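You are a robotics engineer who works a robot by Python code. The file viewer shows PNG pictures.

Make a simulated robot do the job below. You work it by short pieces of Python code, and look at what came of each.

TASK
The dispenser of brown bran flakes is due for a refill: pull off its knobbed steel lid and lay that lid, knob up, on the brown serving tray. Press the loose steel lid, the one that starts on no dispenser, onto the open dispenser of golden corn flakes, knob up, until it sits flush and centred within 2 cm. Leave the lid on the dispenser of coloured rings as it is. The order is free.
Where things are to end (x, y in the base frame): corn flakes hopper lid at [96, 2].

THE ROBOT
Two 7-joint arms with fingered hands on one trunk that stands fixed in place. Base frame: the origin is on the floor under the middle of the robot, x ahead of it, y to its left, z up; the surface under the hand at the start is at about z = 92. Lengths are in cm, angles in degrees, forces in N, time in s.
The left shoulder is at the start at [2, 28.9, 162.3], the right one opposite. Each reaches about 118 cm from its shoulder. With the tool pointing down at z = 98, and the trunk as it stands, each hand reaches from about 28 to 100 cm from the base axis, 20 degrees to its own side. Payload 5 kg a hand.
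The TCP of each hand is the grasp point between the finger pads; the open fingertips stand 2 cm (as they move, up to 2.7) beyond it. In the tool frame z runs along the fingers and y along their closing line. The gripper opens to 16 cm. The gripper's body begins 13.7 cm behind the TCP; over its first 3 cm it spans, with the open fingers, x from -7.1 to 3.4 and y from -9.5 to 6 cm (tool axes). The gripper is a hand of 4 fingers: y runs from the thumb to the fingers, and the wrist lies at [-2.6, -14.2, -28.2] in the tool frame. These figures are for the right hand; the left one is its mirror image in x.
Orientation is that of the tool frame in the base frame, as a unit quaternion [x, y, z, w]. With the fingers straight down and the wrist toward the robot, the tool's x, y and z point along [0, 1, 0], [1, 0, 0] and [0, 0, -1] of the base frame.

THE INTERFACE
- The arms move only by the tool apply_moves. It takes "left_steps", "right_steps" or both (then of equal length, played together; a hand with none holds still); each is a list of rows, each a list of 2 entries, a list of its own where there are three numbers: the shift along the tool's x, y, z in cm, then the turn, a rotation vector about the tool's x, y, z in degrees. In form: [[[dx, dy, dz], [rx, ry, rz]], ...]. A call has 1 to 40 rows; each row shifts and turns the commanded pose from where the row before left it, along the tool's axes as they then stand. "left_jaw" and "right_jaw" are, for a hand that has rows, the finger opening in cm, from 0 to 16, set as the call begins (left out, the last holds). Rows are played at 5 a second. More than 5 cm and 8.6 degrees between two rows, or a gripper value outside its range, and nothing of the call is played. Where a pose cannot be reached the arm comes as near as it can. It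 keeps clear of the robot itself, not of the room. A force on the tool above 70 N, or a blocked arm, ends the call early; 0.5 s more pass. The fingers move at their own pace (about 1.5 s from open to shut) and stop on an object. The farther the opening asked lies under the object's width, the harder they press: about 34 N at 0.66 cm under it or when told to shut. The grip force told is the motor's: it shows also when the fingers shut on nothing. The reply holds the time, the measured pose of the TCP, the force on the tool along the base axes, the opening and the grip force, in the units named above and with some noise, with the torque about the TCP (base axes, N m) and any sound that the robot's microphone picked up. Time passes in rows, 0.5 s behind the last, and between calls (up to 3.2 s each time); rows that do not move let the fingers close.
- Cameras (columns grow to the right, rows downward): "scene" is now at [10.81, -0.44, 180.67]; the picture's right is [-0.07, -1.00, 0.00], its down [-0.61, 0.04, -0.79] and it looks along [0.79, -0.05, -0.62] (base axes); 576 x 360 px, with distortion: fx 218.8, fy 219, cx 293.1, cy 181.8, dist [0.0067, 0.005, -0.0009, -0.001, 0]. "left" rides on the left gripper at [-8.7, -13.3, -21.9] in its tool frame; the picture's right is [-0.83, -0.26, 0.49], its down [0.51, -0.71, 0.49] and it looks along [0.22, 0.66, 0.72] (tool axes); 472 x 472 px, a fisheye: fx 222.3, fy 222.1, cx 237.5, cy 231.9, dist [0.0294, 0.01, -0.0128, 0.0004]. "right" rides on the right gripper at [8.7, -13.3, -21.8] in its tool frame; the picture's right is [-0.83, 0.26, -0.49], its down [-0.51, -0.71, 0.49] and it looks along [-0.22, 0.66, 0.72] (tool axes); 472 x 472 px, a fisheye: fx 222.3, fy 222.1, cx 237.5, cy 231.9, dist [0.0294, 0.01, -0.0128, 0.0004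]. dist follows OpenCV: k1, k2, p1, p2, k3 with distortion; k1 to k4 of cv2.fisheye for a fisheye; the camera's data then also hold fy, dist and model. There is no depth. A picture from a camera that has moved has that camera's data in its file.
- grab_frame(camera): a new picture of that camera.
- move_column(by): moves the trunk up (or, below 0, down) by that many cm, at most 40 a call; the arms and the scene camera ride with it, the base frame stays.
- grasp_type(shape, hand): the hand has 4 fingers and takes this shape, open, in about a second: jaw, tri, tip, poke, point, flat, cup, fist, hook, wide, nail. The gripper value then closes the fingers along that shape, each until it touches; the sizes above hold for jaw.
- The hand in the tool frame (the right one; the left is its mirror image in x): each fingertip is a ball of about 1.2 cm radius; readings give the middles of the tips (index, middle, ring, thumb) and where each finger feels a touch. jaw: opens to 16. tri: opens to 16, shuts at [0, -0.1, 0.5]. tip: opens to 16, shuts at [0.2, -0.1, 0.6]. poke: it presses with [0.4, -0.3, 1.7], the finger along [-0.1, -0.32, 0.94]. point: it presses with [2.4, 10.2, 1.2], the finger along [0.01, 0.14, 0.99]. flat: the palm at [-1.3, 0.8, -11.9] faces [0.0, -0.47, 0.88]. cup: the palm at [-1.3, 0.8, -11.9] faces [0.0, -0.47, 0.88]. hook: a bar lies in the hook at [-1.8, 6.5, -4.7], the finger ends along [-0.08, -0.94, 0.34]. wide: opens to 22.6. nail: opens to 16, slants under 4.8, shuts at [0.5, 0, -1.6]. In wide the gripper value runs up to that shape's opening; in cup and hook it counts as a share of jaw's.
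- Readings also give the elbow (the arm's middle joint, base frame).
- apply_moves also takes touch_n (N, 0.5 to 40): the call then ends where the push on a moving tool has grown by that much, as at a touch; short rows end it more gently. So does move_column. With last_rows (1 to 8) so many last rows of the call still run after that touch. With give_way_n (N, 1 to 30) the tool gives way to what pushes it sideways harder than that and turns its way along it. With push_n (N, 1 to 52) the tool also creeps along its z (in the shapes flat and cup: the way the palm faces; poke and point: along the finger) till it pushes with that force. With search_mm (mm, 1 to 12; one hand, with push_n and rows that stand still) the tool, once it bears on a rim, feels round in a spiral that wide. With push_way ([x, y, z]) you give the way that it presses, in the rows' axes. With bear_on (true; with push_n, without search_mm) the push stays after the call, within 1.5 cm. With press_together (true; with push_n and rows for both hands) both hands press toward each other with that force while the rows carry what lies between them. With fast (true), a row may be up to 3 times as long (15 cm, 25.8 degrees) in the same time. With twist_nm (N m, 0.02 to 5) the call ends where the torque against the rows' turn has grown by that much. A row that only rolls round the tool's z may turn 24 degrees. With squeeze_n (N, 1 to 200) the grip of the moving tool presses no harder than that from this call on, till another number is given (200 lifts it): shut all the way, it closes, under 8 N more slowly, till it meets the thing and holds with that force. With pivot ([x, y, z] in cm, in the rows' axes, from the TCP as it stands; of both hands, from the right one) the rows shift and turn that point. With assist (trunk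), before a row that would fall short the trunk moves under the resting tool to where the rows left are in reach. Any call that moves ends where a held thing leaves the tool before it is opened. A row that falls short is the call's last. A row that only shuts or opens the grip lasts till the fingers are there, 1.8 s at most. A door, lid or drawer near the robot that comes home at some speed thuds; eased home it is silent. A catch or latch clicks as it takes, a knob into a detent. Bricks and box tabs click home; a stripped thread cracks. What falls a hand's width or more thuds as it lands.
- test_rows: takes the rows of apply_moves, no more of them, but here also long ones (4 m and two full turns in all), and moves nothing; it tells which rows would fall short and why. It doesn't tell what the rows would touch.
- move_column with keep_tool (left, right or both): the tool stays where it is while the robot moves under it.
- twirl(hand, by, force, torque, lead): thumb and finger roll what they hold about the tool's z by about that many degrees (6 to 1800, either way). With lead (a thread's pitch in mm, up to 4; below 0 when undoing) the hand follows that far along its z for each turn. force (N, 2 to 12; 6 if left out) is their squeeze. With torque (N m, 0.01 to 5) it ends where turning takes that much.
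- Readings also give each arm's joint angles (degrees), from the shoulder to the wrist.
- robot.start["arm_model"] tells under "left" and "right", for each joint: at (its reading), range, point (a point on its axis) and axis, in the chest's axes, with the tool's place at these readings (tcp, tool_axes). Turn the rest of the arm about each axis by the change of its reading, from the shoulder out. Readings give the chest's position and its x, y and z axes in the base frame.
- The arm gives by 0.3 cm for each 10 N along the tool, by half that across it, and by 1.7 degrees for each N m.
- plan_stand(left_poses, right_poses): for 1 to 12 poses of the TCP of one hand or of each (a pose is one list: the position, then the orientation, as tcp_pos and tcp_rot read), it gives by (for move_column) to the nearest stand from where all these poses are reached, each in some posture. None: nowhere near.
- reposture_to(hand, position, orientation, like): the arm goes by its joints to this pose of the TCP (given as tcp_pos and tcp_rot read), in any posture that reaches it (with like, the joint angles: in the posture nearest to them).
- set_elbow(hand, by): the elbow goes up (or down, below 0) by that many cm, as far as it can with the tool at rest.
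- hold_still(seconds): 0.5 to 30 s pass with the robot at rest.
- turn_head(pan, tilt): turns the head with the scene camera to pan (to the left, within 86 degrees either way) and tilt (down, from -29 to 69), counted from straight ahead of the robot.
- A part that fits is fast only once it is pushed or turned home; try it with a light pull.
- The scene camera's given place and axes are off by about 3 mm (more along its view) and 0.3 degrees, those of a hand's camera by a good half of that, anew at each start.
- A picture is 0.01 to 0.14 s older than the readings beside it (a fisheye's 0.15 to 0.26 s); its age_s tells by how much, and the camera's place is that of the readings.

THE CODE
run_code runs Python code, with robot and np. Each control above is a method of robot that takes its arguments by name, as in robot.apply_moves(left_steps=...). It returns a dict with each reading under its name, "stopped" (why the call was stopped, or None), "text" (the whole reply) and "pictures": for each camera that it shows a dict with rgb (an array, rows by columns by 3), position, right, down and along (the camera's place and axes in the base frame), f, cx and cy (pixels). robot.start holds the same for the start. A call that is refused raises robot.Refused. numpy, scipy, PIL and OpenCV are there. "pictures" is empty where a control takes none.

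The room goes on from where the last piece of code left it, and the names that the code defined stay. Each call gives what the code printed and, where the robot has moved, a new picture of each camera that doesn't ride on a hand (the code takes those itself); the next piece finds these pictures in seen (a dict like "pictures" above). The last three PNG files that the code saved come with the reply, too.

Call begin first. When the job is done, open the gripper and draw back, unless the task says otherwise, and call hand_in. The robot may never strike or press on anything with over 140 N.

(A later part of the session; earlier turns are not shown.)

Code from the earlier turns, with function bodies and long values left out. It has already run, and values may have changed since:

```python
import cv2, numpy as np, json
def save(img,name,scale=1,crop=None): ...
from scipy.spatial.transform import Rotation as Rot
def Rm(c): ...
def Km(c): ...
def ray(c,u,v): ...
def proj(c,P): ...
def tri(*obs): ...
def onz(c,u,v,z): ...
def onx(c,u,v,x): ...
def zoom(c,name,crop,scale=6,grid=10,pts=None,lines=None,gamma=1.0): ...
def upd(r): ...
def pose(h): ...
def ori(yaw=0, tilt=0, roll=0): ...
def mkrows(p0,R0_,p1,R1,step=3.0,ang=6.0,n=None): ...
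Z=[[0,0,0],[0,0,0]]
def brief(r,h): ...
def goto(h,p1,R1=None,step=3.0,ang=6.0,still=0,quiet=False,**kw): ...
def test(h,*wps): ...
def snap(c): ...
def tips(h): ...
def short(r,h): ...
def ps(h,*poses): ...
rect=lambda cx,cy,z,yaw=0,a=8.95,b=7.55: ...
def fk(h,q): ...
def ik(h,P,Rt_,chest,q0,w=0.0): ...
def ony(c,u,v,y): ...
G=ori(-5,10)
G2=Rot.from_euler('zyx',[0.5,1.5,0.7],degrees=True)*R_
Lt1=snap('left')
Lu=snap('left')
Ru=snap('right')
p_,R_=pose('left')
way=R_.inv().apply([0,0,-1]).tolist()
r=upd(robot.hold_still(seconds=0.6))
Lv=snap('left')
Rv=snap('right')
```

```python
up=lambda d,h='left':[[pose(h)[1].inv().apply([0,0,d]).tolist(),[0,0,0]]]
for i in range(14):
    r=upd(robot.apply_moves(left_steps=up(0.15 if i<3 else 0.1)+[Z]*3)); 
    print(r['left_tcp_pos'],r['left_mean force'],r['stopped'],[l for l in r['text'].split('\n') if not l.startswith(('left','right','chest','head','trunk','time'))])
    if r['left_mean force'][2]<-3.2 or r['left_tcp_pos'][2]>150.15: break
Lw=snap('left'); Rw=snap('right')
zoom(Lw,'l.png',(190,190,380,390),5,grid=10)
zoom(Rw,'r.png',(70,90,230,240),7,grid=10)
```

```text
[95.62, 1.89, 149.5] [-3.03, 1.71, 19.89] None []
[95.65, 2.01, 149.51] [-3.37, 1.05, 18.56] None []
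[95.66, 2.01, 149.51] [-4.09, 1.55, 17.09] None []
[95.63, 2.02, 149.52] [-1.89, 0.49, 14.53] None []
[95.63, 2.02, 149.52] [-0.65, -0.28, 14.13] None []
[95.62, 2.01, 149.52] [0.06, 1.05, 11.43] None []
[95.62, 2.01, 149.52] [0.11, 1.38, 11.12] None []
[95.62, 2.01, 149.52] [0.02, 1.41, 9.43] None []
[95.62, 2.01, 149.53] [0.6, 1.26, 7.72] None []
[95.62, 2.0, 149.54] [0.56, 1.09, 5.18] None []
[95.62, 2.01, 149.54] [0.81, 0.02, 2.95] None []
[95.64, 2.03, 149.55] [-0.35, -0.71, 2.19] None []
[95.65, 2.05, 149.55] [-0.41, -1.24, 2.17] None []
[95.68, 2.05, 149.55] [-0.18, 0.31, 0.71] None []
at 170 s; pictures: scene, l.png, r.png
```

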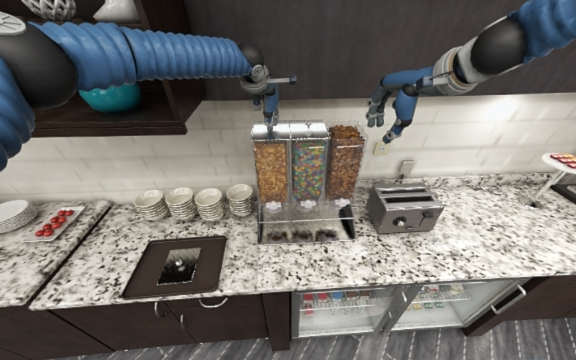

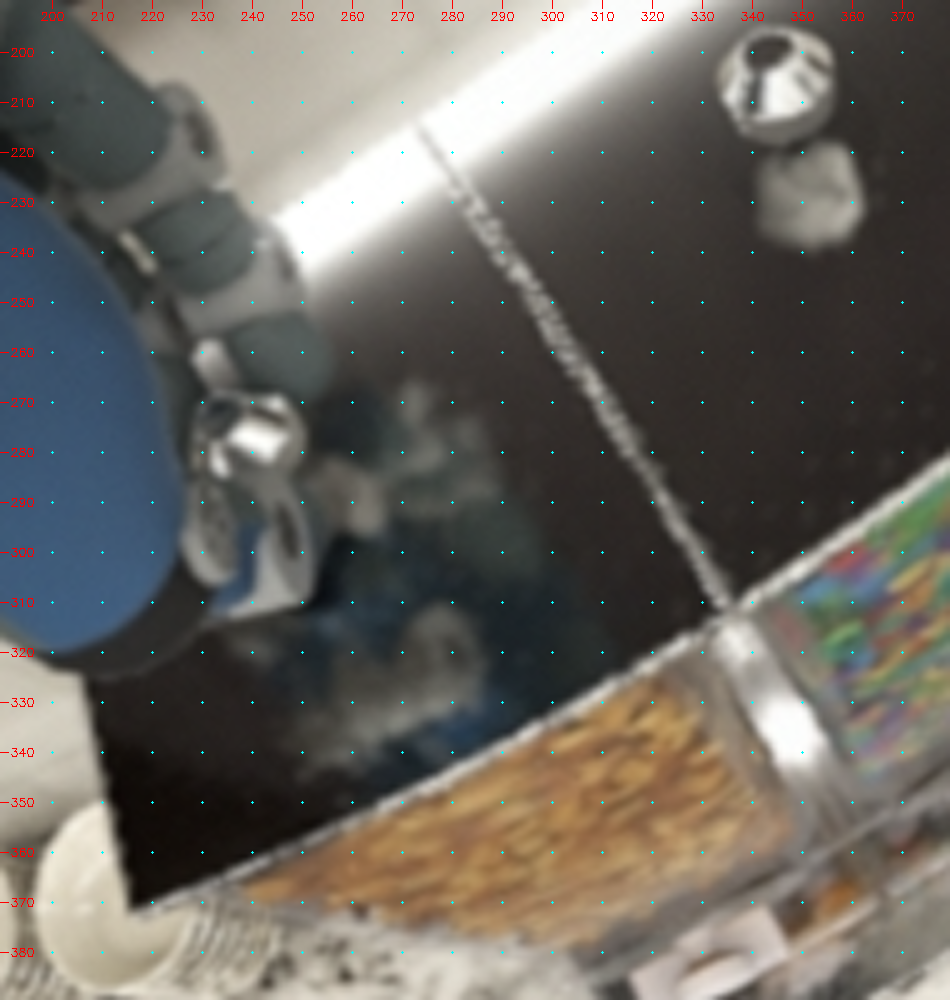

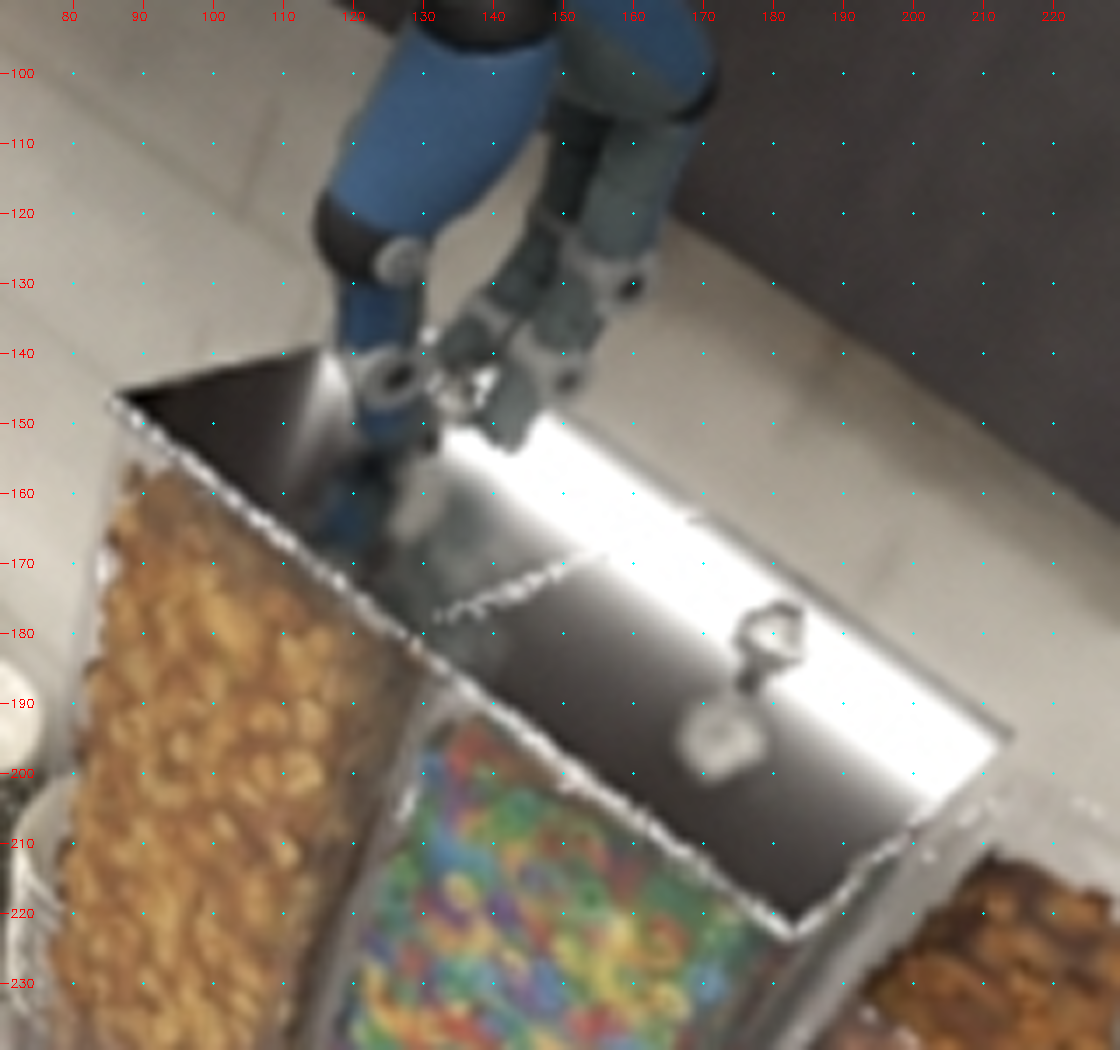

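```python
for i in range(8):
    r=upd(robot.apply_moves(left_steps=up(0.1)+[Z]*4)); 
    print(r['left_tcp_pos'],r['left_mean force'],r['stopped'],[l for l in r['text'].split('\n') if not l.startswith(('left','right','chest','head','trunk','time'))])
    if r['left_mean force'][2]<-3.5 or r['left_tcp_pos'][2]>149.95: break
Lw=snap('left'); Rw=snap('right')
zoom(Rw,'r.png',(70,90,230,240),7,grid=10)
```

```text
[95.7, 1.86, 149.75] [-0.15, 0.0, -1.19] None []
[95.77, 1.96, 149.71] [-0.04, -0.05, -1.2] None []
[95.57, 1.92, 149.86] [0.25, -0.11, -1.4] None []
[95.47, 1.97, 149.92] [-0.05, 0.16, -1.62] None []
[95.57, 1.93, 150.0] [0.3, -0.04, -1.5] None []
at 176 s; pictures: scene, r.png
```

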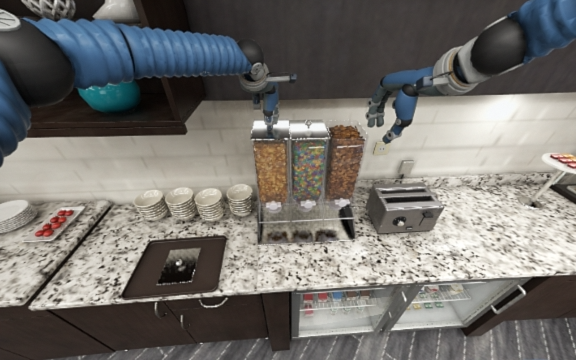

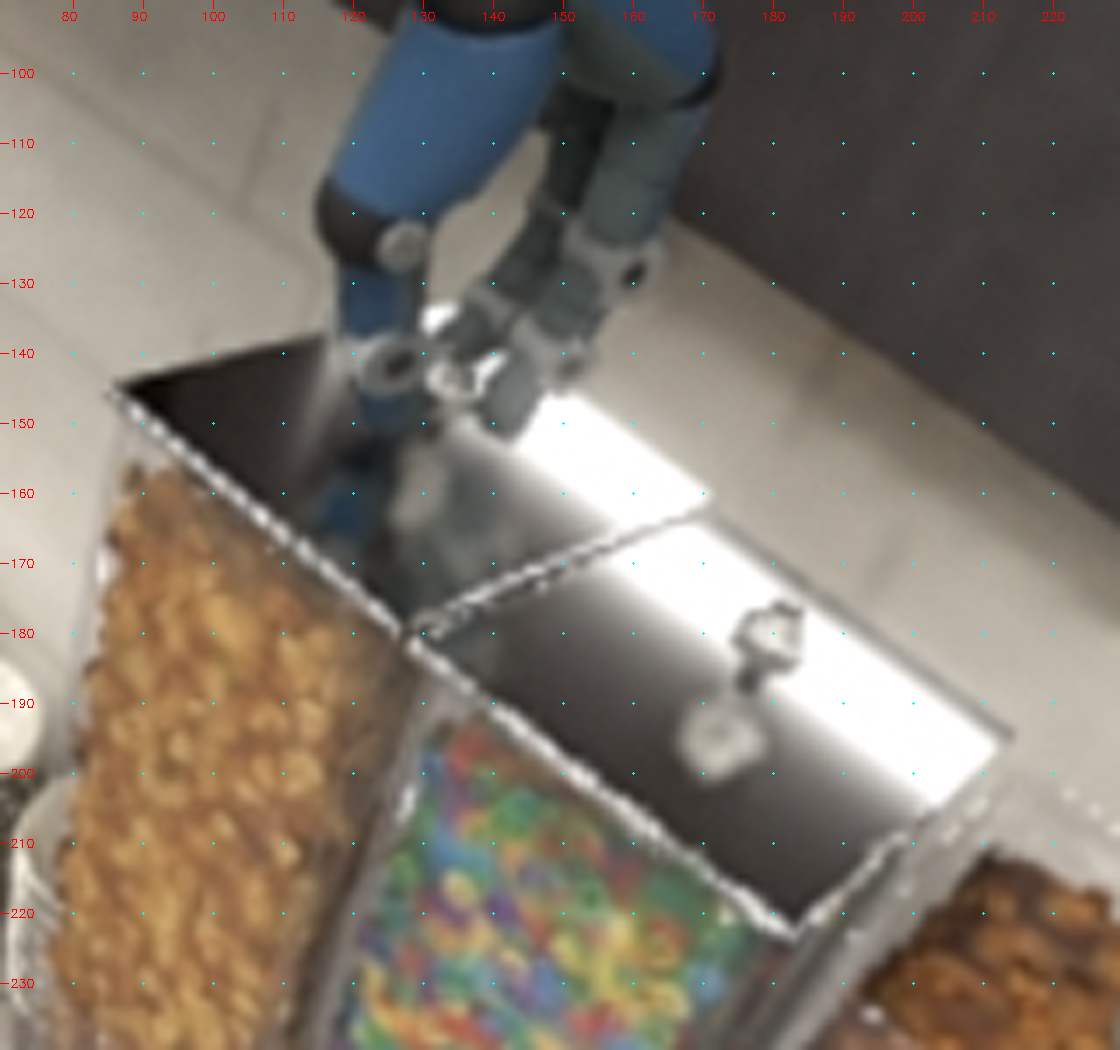

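```python
def extra(r): return [l for l in r['text'].split('\n') if not l.startswith(('left','right','chest','head','trunk','time'))]
def wmove(d,h='left',n=1): 
    return [[(pose(h)[1].inv().apply(d)/n).tolist(),[0,0,0]]]*n
r=upd(robot.apply_moves(left_steps=wmove([0.08,0.08,-0.6],n=4)+[Z]*3)); print(r['left_tcp_pos'],r['left_mean force'],extra(r))
for i in range(14):
    F=np.array(r['left_mean force'])
    if F[2]>40: break
    d=[np.clip(F[0]*0.015,-0.1,0.1),np.clip(F[1]*0.015,-0.1,0.1),-0.28]
    r=upd(robot.apply_moves(left_steps=wmove(d)+[Z]*3)); print(r['left_tcp_pos'],r['left_mean force'],r['left_opening'],r['stopped'],extra(r))
    if r['stopped']: break
r=upd(robot.hold_still(seconds=1.5)); short(r,'left'); print(extra(r))
Lx=snap('left'); Rx=snap('right')
zoom(Lx,'l.png',(190,190,380,390),5,grid=10)
zoom(Rx,'r.png',(70,90,230,240),7,grid=10)
```

```text
[95.67, 2.05, 149.59] [-0.14, -0.37, -0.95] []
[95.74, 2.04, 149.46] [0.3, 0.46, 2.7] 1.5 None []
[95.73, 2.04, 149.45] [-0.14, 1.33, 7.18] 1.51 None []
[95.72, 2.04, 149.43] [-0.13, 1.16, 11.88] 1.5 None []
[95.71, 2.04, 149.42] [0.0, 1.73, 15.28] 1.55 None []
[95.64, 2.03, 149.46] [-0.62, 1.96, 20.33] 1.54 None []
[95.62, 2.05, 149.44] [-1.29, 1.2, 24.11] 1.58 None []
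[95.59, 2.06, 149.41] [-2.16, 0.97, 28.42] 1.57 None []
[95.58, 2.11, 149.39] [-2.77, 1.36, 31.76] 1.62 None []
[95.55, 2.12, 149.37] [-3.07, 1.6, 34.83] 1.63 None []
[95.56, 2.07, 149.26] [-3.55, 1.84, 40.61] 1.66 None []
t 188.3 stop None {'tcp_pos': [95.56, 2.07, 149.26], 'ft_force': [-4.8, 2.3, 40.9], 'mean force': [-4.26, 2.13, 40.81], 'ft_torque': [-0.1, 0.75, -0.04], 'opening': 1.66, 'grasp_force': 19.9, 'touch': [[-1.1, 1.42, 0.53], [0.9, 1.29, 0.55], None, [-0.44, -1.74, 1.29]]} []
[]
at 188 s; pictures: scene, l.png, r.png
```

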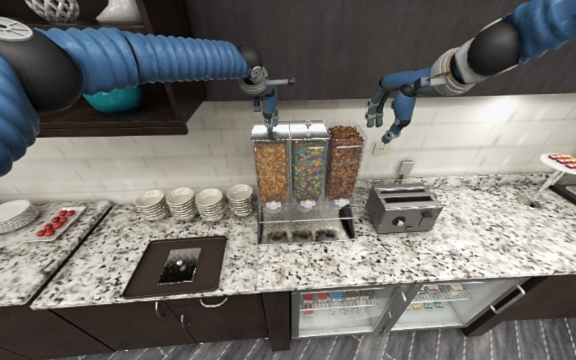

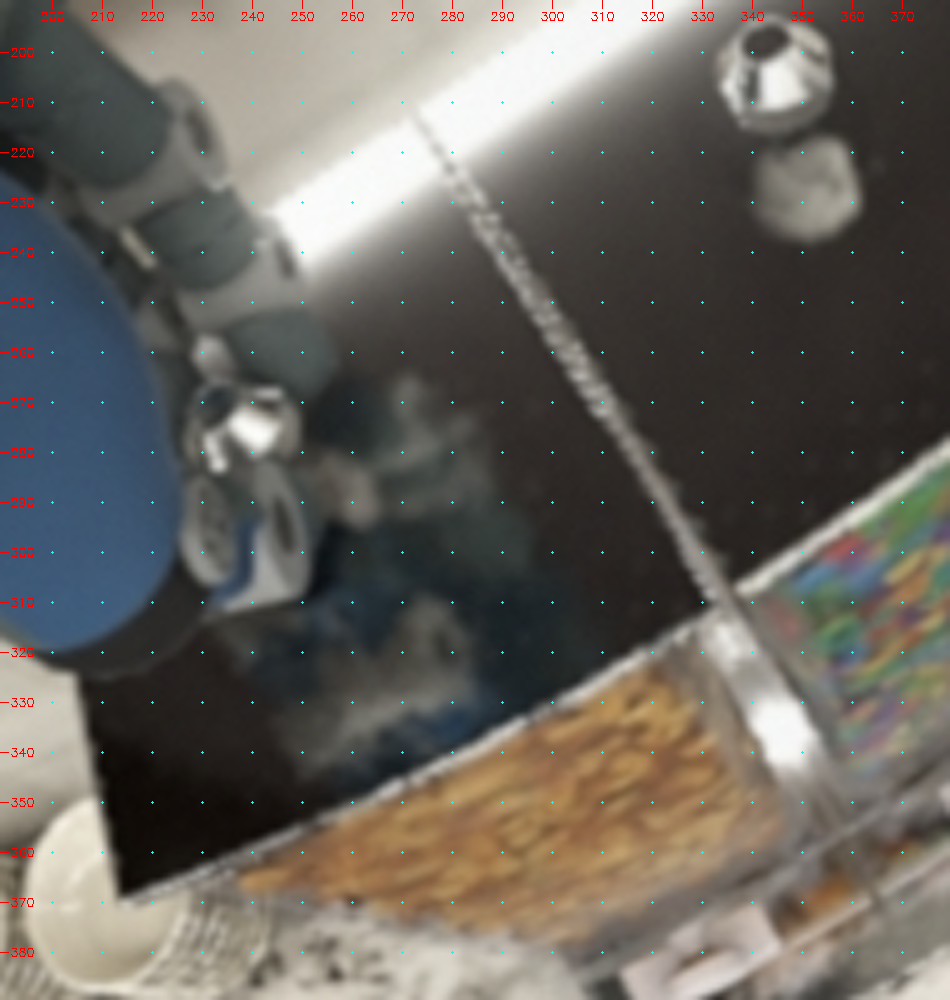

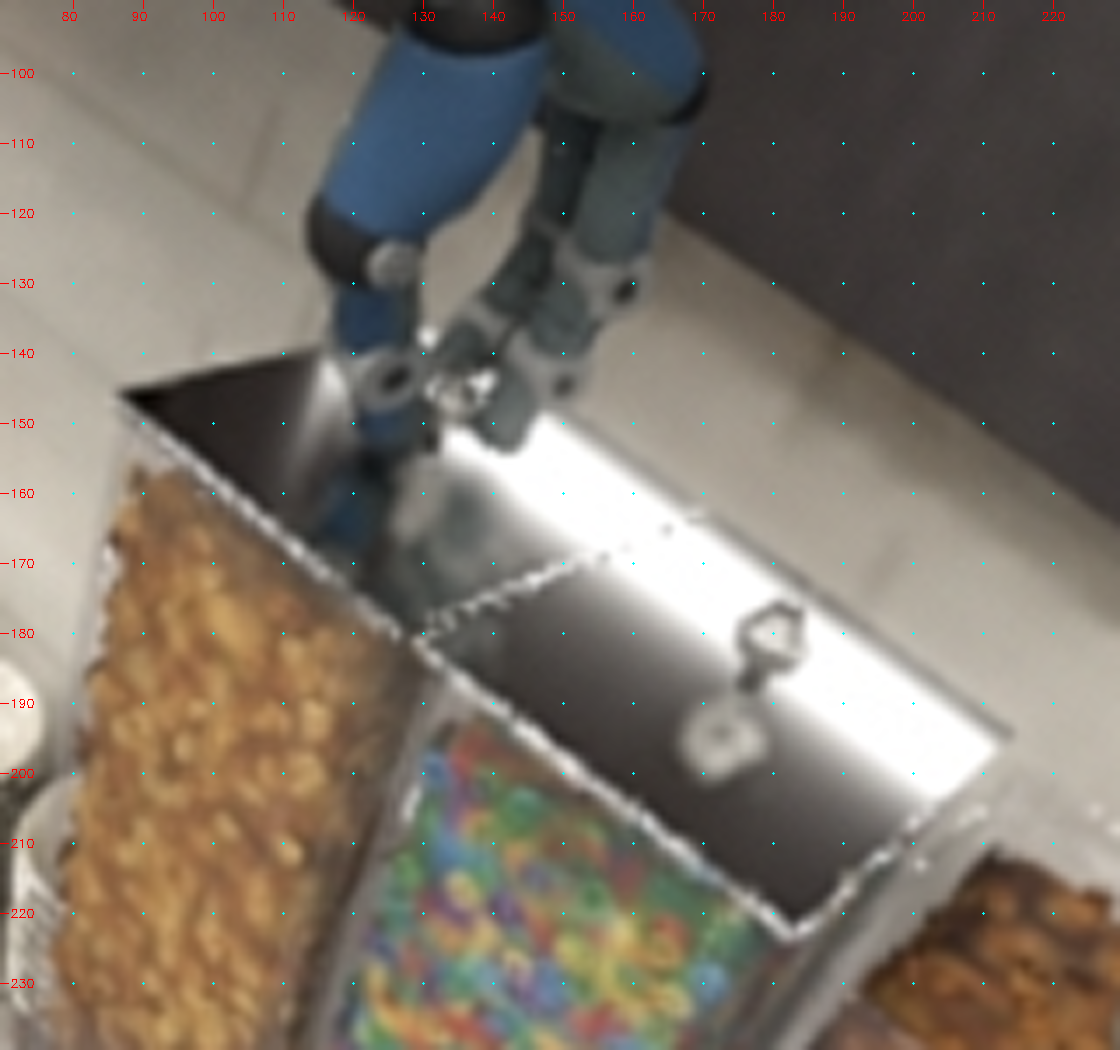

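```python
for i in range(24):
    F=np.array(r['left_mean force'])
    dz=0.4 if F[2]>10 else (0.15 if F[2]>2 else 0.1)
    d=[np.clip(F[0]*0.02,-0.1,0.1),np.clip(F[1]*0.02,-0.1,0.1),dz]
    r=upd(robot.apply_moves(left_steps=wmove(d)+[Z]*3)); print(r['left_tcp_pos'],r['left_mean force'],r['left_opening'],r['stopped'],extra(r))
    if r['left_mean force'][2]<-3.5 or r['left_tcp_pos'][2]>149.8: break
Ry=snap('right')
zoom(Ry,'r.png',(70,90,230,240),7,grid=10)
```

```text
[95.56, 2.07, 149.27] [-3.22, 1.96, 35.98] 1.66 None []
[95.55, 2.08, 149.27] [-1.92, -0.11, 30.14] 1.66 None []
[95.55, 2.08, 149.28] [-1.11, 0.45, 25.1] 1.66 None []
[95.53, 2.09, 149.28] [1.44, -0.53, 17.61] 1.65 None []
[95.53, 2.09, 149.29] [3.11, -0.86, 12.05] 1.6 None []
[95.35, 2.15, 149.32] [1.29, -0.75, 4.96] 1.59 None []
[95.5, 2.16, 149.33] [-0.38, -0.73, 2.09] 1.59 None []
[95.45, 2.15, 149.34] [0.36, 0.07, 0.23] 1.59 None []
[95.38, 2.25, 149.42] [-0.21, 0.43, -1.41] 1.58 None []
[95.4, 2.28, 149.43] [-0.53, 0.35, -1.13] 1.58 None []
[95.21, 2.23, 149.51] [0.22, -0.03, -1.51] 1.58 None []
[95.35, 2.1, 149.76] [-0.11, 0.03, -1.59] 1.57 None []
[95.5, 2.24, 149.84] [0.08, 0.4, -1.63] 1.48 None []
at 200 s; pictures: scene, r.png
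```

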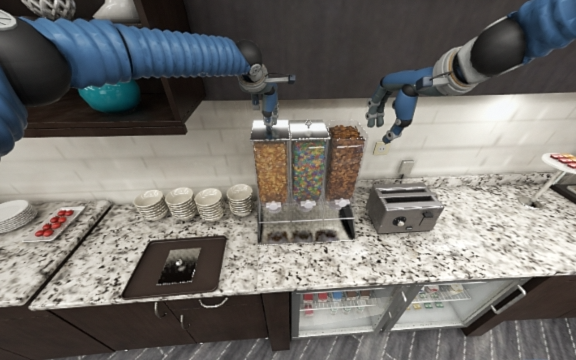

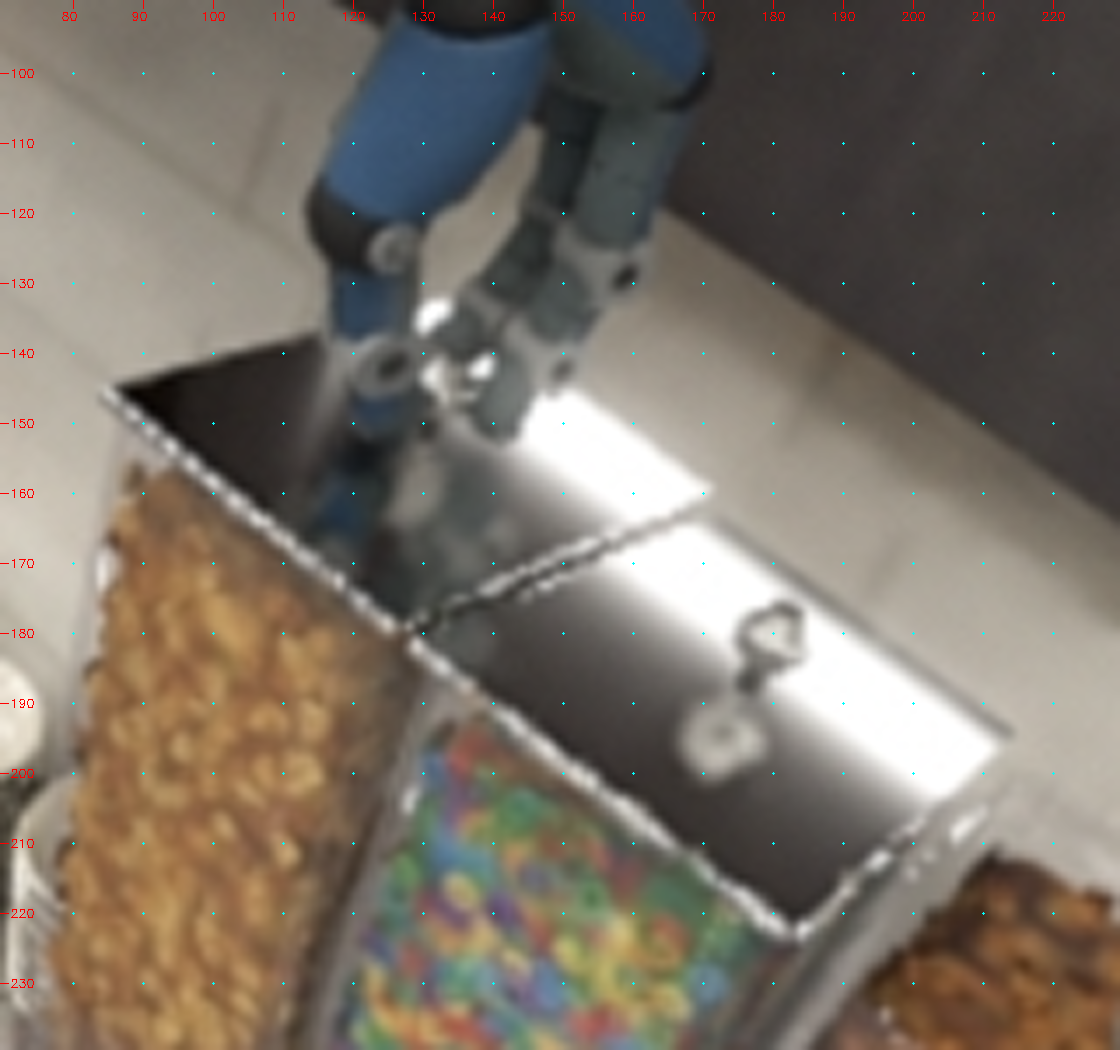

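```python
p_,_=pose('left')
r=upd(robot.apply_moves(left_steps=wmove([95.6-p_[0],2.2-p_[1],-0.55],n=4)+[Z]*3)); print(r['left_tcp_pos'],r['left_mean force'],extra(r))
for i in range(14):
    F=np.array(r['left_mean force'])
    if F[2]>42: break
    d=[np.clip(F[0]*0.02,-0.12,0.12),np.clip(F[1]*0.02,-0.1,0.1),-0.2 if F[2]<3 else -0.4]
    r=upd(robot.apply_moves(left_steps=wmove(d)+[Z]*3)); print(r['left_tcp_pos'],r['left_mean force'],r['stopped'],extra(r))
    if r['stopped']: break
r=upd(robot.hold_still(seconds=1.5)); print(r['left_mean force'],extra(r))
for i in range(16):
    F=np.array(r['left_mean force'])
    if F[2]<4.5: break
    dz=0.35 if F[2]>10 else 0.15
    d=[np.clip(F[0]*0.02+0.04,-0.12,0.15),np.clip(F[1]*0.02,-0.1,0.1),dz]
    r=upd(robot.apply_moves(left_steps=wmove(d)+[Z]*3)); print(r['left_tcp_pos'],r['left_mean force'],r['stopped'],extra(r))
Lz=snap('left'); Rz=snap('right')
zoom(Lz,'l.png',(190,190,380,390),5,grid=10)
zoom(Rz,'r.png',(70,90,230,240),7,grid=10)
```

```text
[95.42, 2.23, 149.48] [0.61, 0.06, 1.25] []
[95.44, 2.2, 149.44] [-0.24, 0.76, 4.49] None []
[95.46, 2.2, 149.38] [-1.0, 1.19, 11.69] None []
[95.46, 2.2, 149.37] [-2.15, 0.54, 16.8] None []
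[95.42, 2.22, 149.35] [-1.12, 0.62, 22.39] None []
[95.28, 2.26, 149.27] [-1.35, 0.75, 29.94] None []
[95.26, 2.26, 149.24] [-1.78, 1.81, 36.18] None []
[95.24, 2.26, 149.23] [-1.99, 1.51, 40.73] None []
[95.19, 2.28, 149.18] [-2.29, 1.54, 46.68] None []
[-2.16, 1.86, 47.32] []
[95.18, 2.28, 149.18] [-1.85, 0.99, 43.07] None []
[95.18, 2.28, 149.19] [-1.25, 0.48, 37.03] None []
[95.21, 2.28, 149.2] [-2.98, 0.28, 31.35] None []
[95.21, 2.28, 149.2] [-1.34, -0.36, 26.11] None []
[95.23, 2.28, 149.21] [-2.11, -0.26, 20.6] None []
[95.22, 2.29, 149.22] [-0.65, -0.55, 14.77] None []
[95.22, 2.28, 149.23] [0.45, -0.44, 9.43] None []
[95.2, 2.35, 149.32] [0.08, -1.03, 6.53] None []
[95.19, 2.38, 149.32] [1.26, -0.95, 4.81] None []
[95.22, 2.36, 149.33] [-0.89, 0.15, 3.56] None []
at 220 s; pictures: scene, l.png, r.png
```

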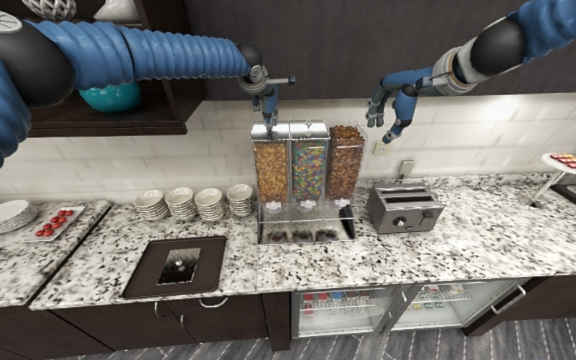

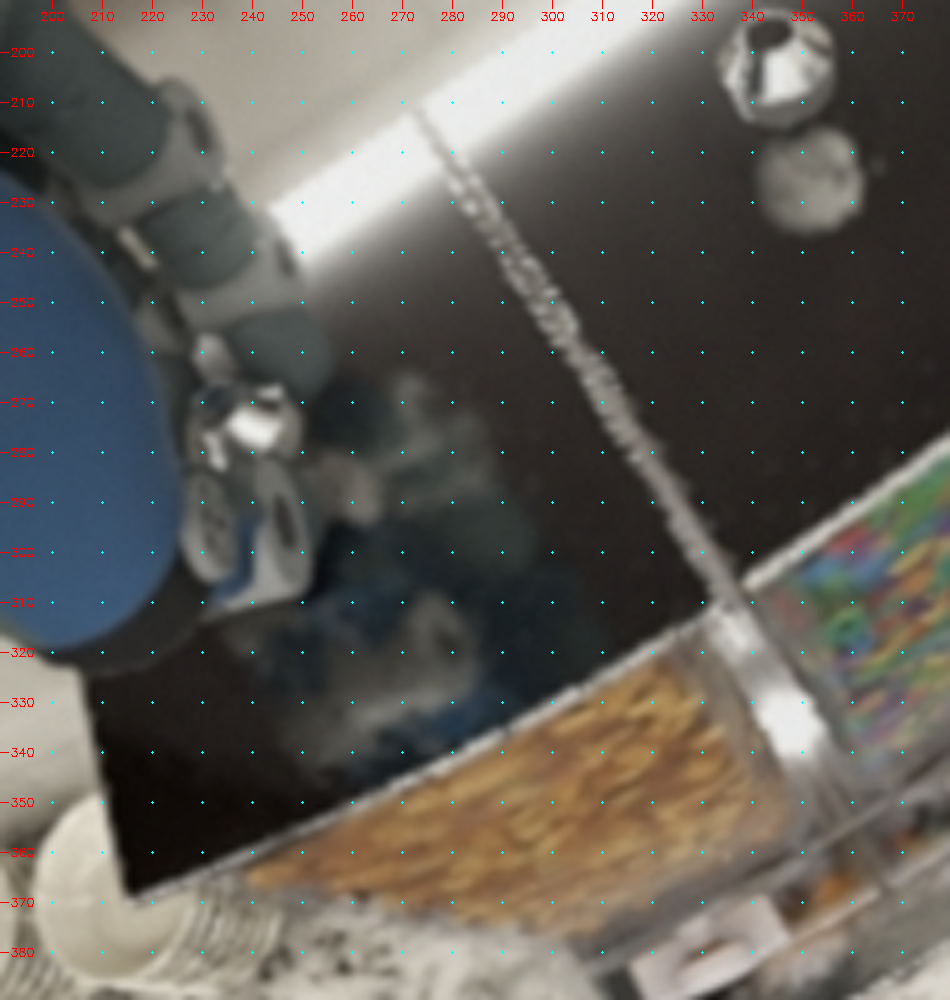

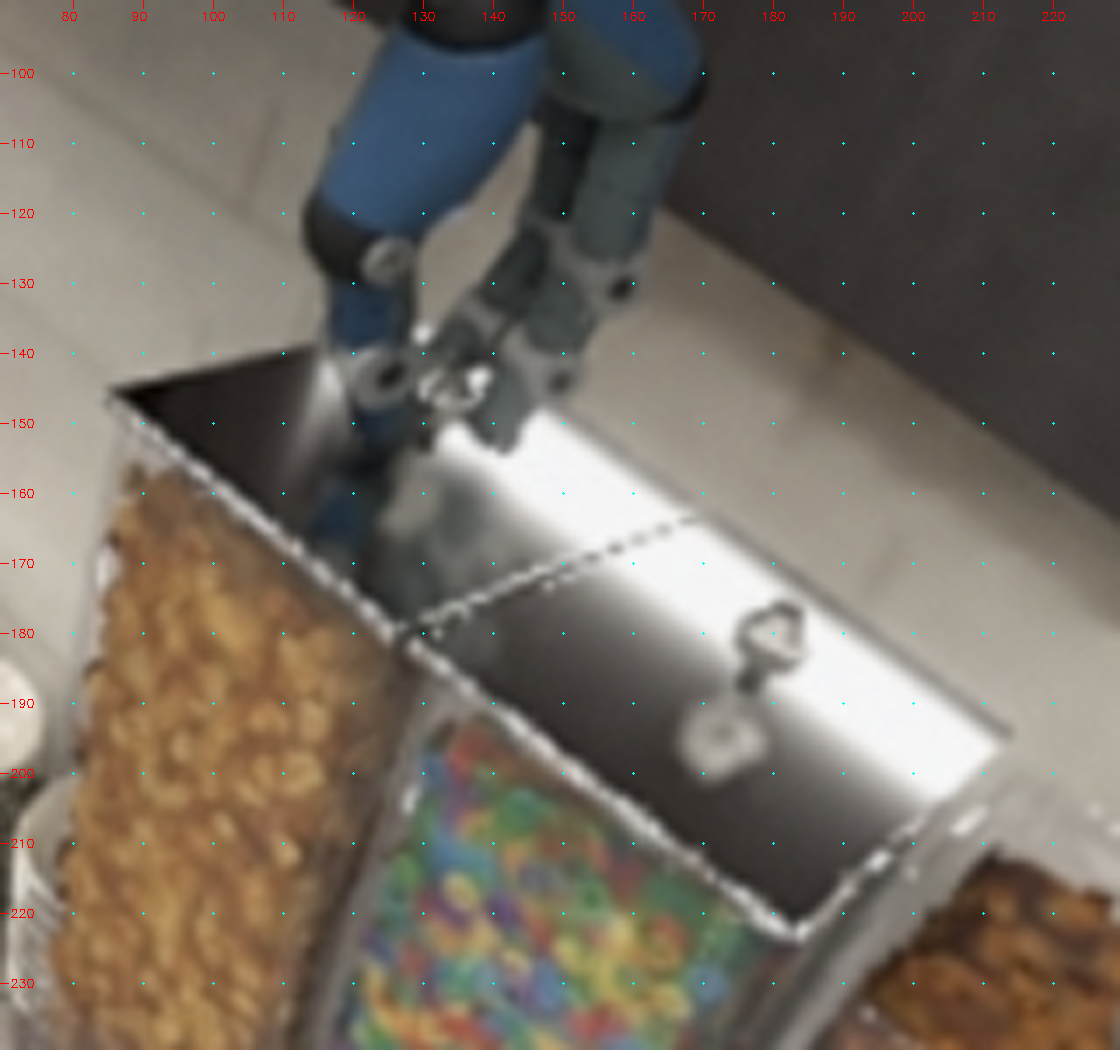

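```python
r=upd(robot.apply_moves(left_steps=wmove([0,0,0.22])+[Z]*3)); print(r['left_tcp_pos'],r['left_mean force'])
r=upd(robot.apply_moves(left_steps=[Z]*5,left_jaw=2.6)); short(r,'left')
r=upd(robot.apply_moves(left_steps=wmove([0,0,0.5],n=2)+[Z]*2)); short(r,'left')
r=upd(robot.apply_moves(left_steps=[Z]*4,left_jaw=3.8)); short(r,'left')
r=upd(robot.apply_moves(left_steps=wmove([-0.2,0,4.5],n=8)+[Z]*2)); short(r,'left')
r=goto('left',[88,4,158],G,step=2,still=3); 
LA=snap('left'); RA=snap('right')
zoom(LA,'l.png',(170,130,420,360),4,grid=10)
zoom(RA,'r.png',(70,90,230,240),7,grid=10)
```

```text
[95.38, 2.2, 149.43] [-0.31, 0.54, -0.38]
t 222.7 stop None {'tcp_pos': [95.23, 2.24, 149.52], 'ft_force': [0.0, -1.1, 2.8], 'mean force': [0.22, 0.03, 0.99], 'ft_torque': [0.0, 0.07, -0.04], 'opening': 2.68, 'grasp_force': 0.0, 'touch': [None, None, None, [-0.69, -2.85, 2.07]]} []
t 224.0 stop None {'tcp_pos': [95.41, 2.28, 149.76], 'ft_force': [0.3, 0.6, 0.5], 'mean force': [0.11, -0.18, 0.11], 'ft_torque': [0.01, 0.01, 0.01], 'opening': 2.6, 'grasp_force': 0.1, 'touch': [[-0.95, 1.62, 0.51], None, None, None]} []
t 225.2 stop None {'tcp_pos': [95.4, 2.3, 149.76], 'ft_force': [-0.2, 0.1, -0.8], 'mean force': [-0.15, 0.05, -0.09], 'ft_torque': [-0.01, -0.02, 0.0], 'opening': 3.77, 'grasp_force': 0.0, 'touch': None} []
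t 227.5 stop None {'tcp_pos': [95.2, 2.37, 154.34], 'ft_force': [0.1, -0.4, -0.1], 'mean force': [-0.19, 0.1, 0.66], 'ft_torque': [-0.02, 0.02, 0.01], 'opening': 3.77, 'grasp_force': 0.1, 'touch': None} []
t 229.4 stopped None
{'tcp_pos': [88.14, 3.83, 158.17], 'tcp_rot': [0.736, 0.672, 0.058, 0.064], 'ft_force': [-0.5, 0.0, 0.3], 'ft_torque': [0.03, -0.04, -0.05], 'opening': 3.77, 'grasp_force': 0.0, 'elbow': [40.88, 39.55, 186.77], 'joint angles': [118.0, 18.2, 67.9, 78.4, 77.2, 56.1, -116.6]}
at 229 s; pictures: scene, l.png, r.png
```

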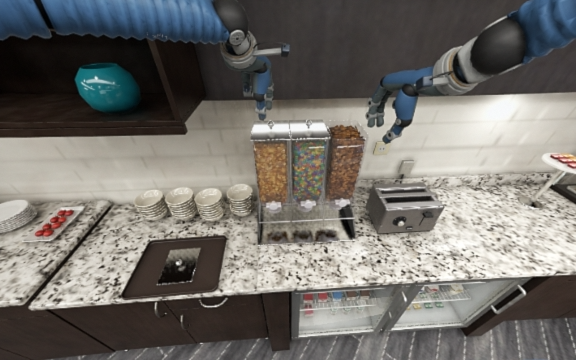

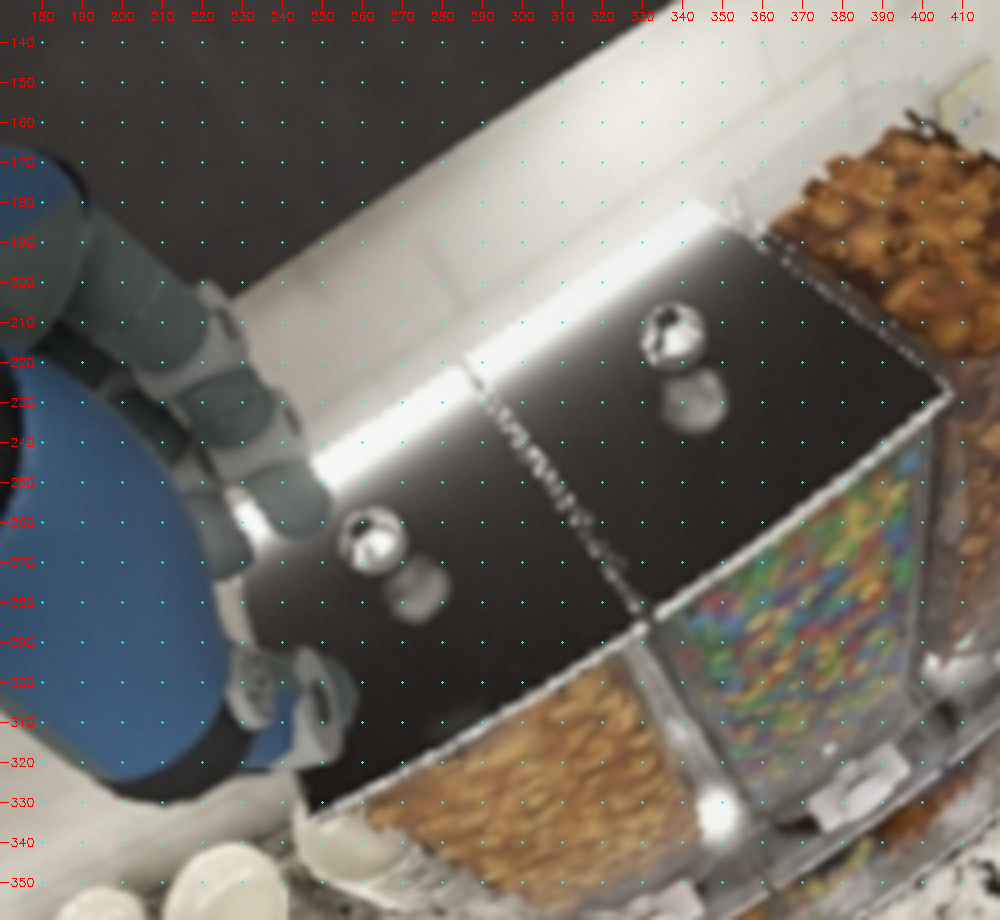

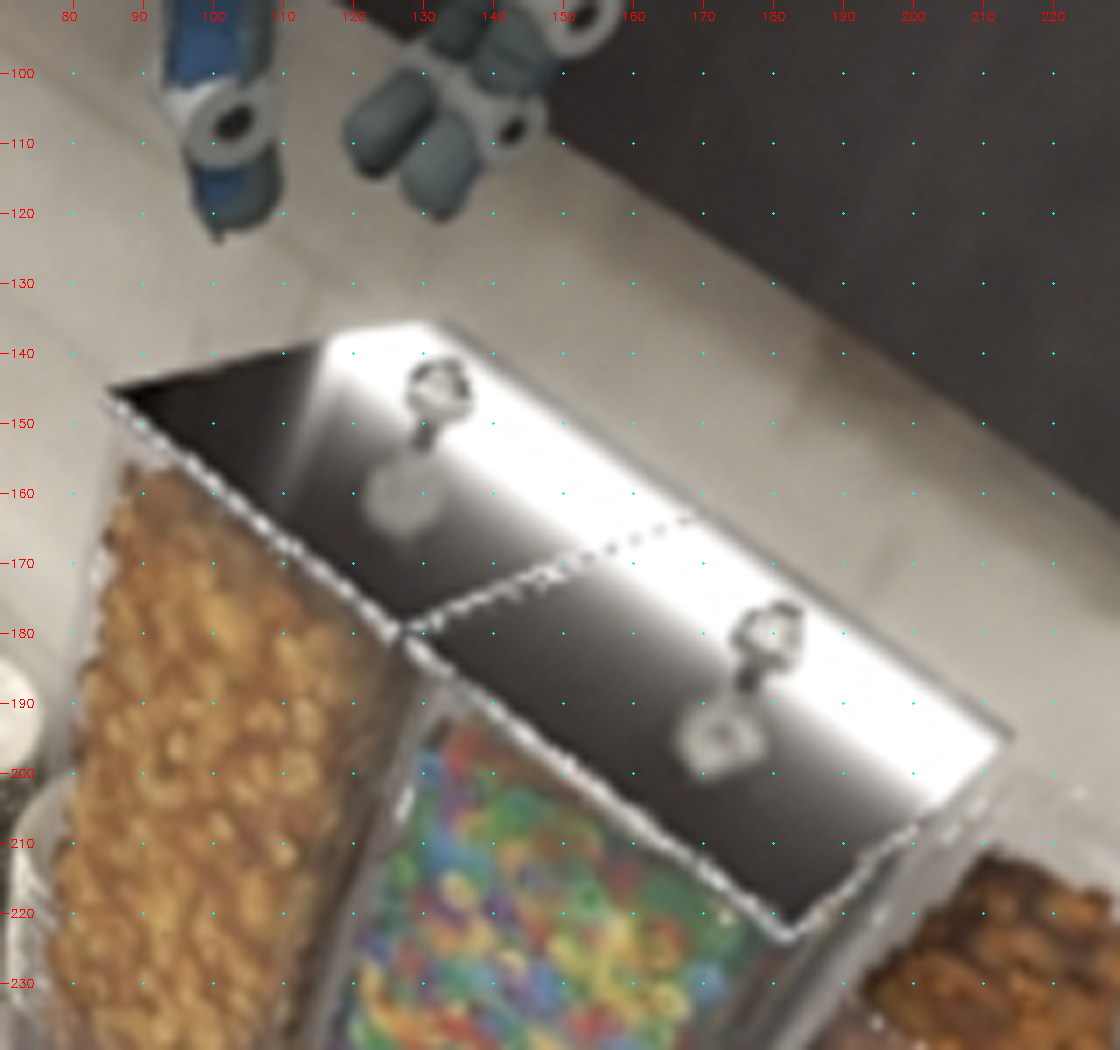

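```python
print('corn knob',tri((LA,262.7,264.5),(RA,132.3,145.5)),'mid knob',tri((LA,337.7,213.5),(RA,179.3,180.5)))
r=goto('left',[62,14,163],ori(0,5),step=3,quiet=True); 
r=upd(robot.apply_moves(left_steps=[Z]*5,left_jaw=16)); short(r,'left')
r=goto('right',[62,-38,162],ori(0,5),step=3,quiet=True)
r=upd(robot.apply_moves(right_steps=[Z]*5,right_jaw=16)); short(r,'right')
r=upd(robot.hold_still(seconds=2)); print(extra(r))
SB=snap('scene'); LB=snap('left'); RB=snap('right')
zoom(SB,'s.png',(100,100,460,310),3.2,grid=0)
zoom(RB,'r.png',(0,60,280,360),3.5,grid=0,pts=[[96,2,149.4],[96,-13.35,149.4]])
zoom(SB,'t.png',(110,220,250,310),7,grid=0)
```

```text
corn knob (array([ 95.33,   1.85, 149.8 ]), array([0.6, 0.4])) mid knob (array([ 95.52, -13.39, 149.59]), array([0.5, 0.4]))
t 235.9 stop None {'tcp_pos': [61.81, 13.91, 162.82], 'ft_force': [-0.1, 0.5, -0.7], 'mean force': [-0.02, -0.06, -0.06], 'ft_torque': [0.02, 0.03, 0.02], 'opening': 15.88, 'grasp_force': 0.1, 'touch': None} []
t 244.7 stop None {'tcp_pos': [62.19, -38.26, 161.69], 'ft_force': [0.9, 0.7, 0.2], 'mean force': [0.01, 0.05, -0.02], 'ft_torque': [-0.02, -0.02, 0.0], 'opening': 15.25, 'grasp_force': 0.1, 'touch': None} []
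[]
at 247 s; pictures: scene, s.png, r.png, t.png
```

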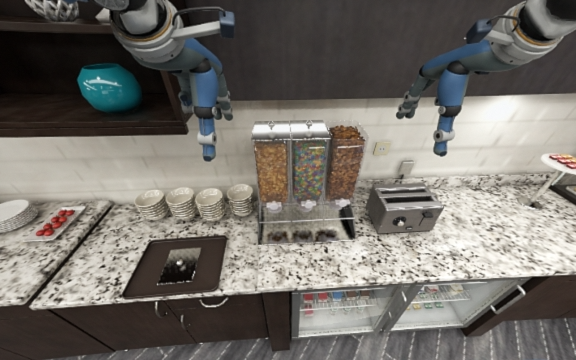

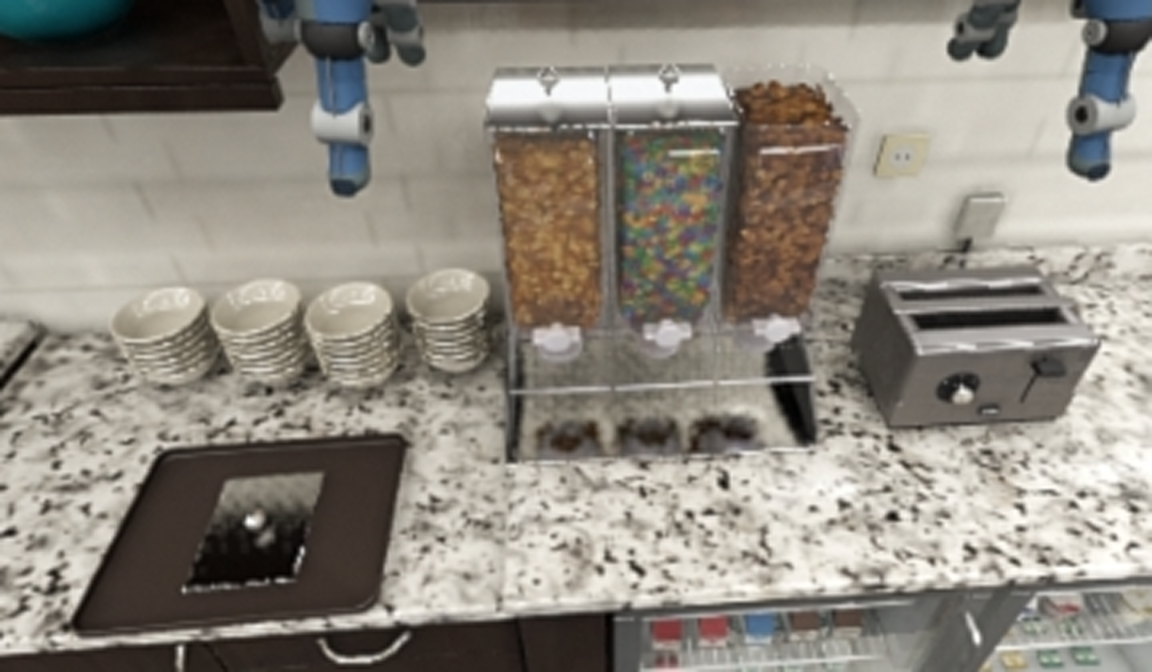

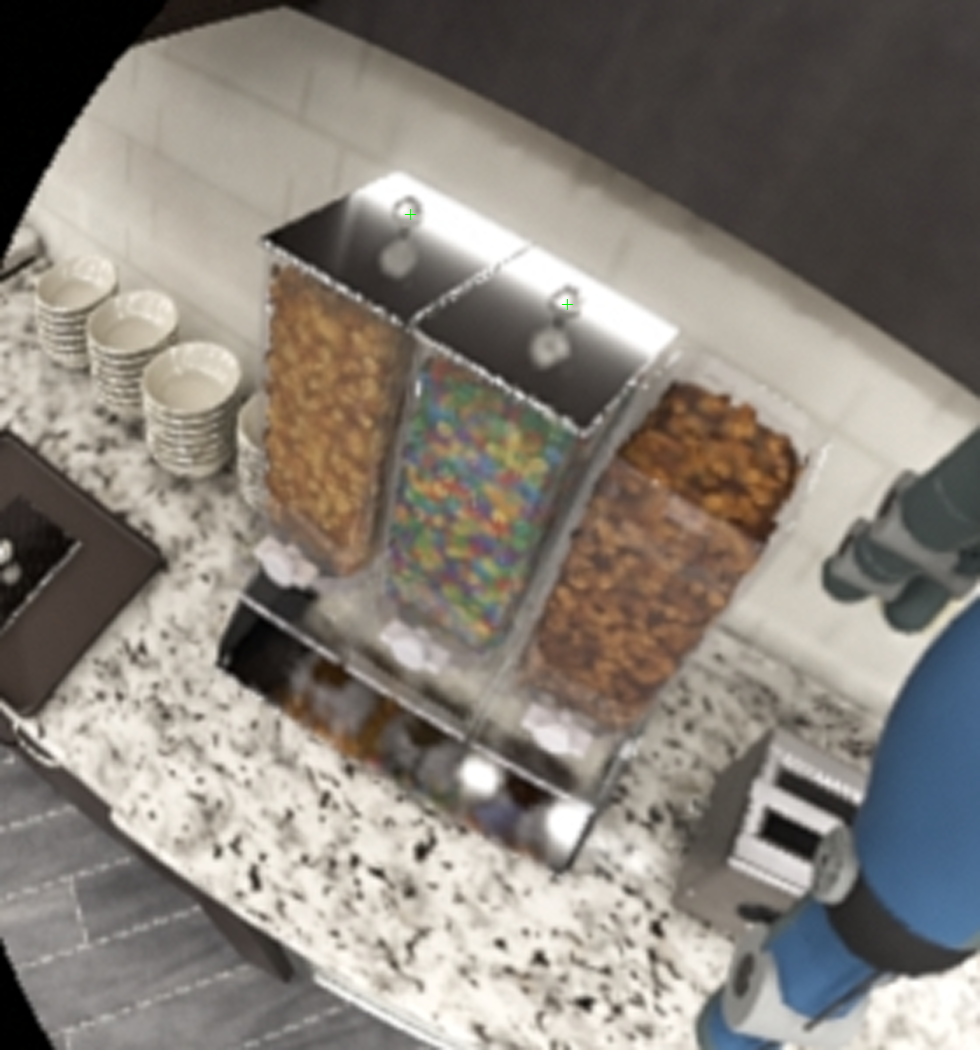

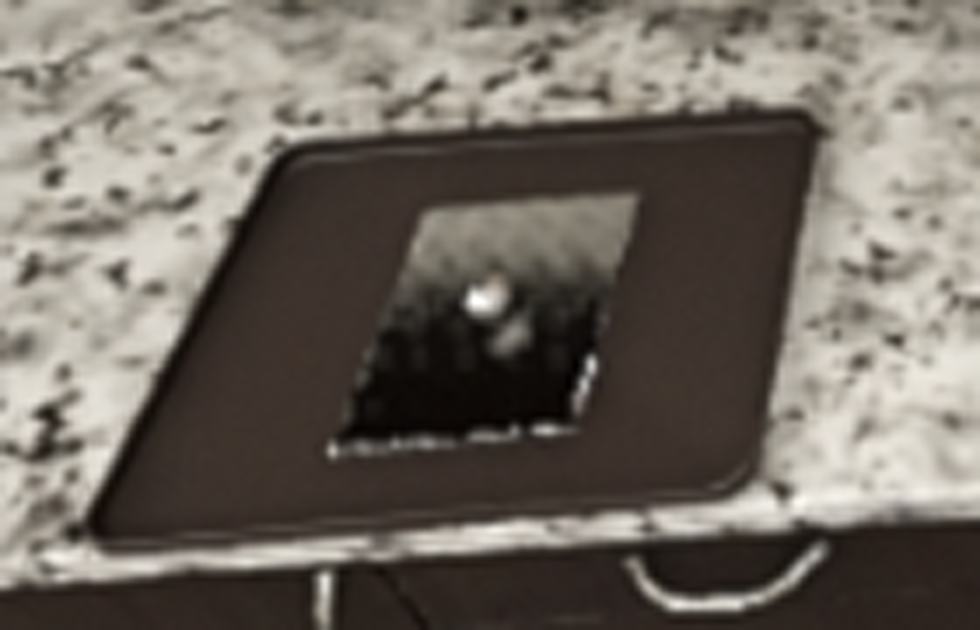

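Request:
hand_in()

```text
Handed in.
```

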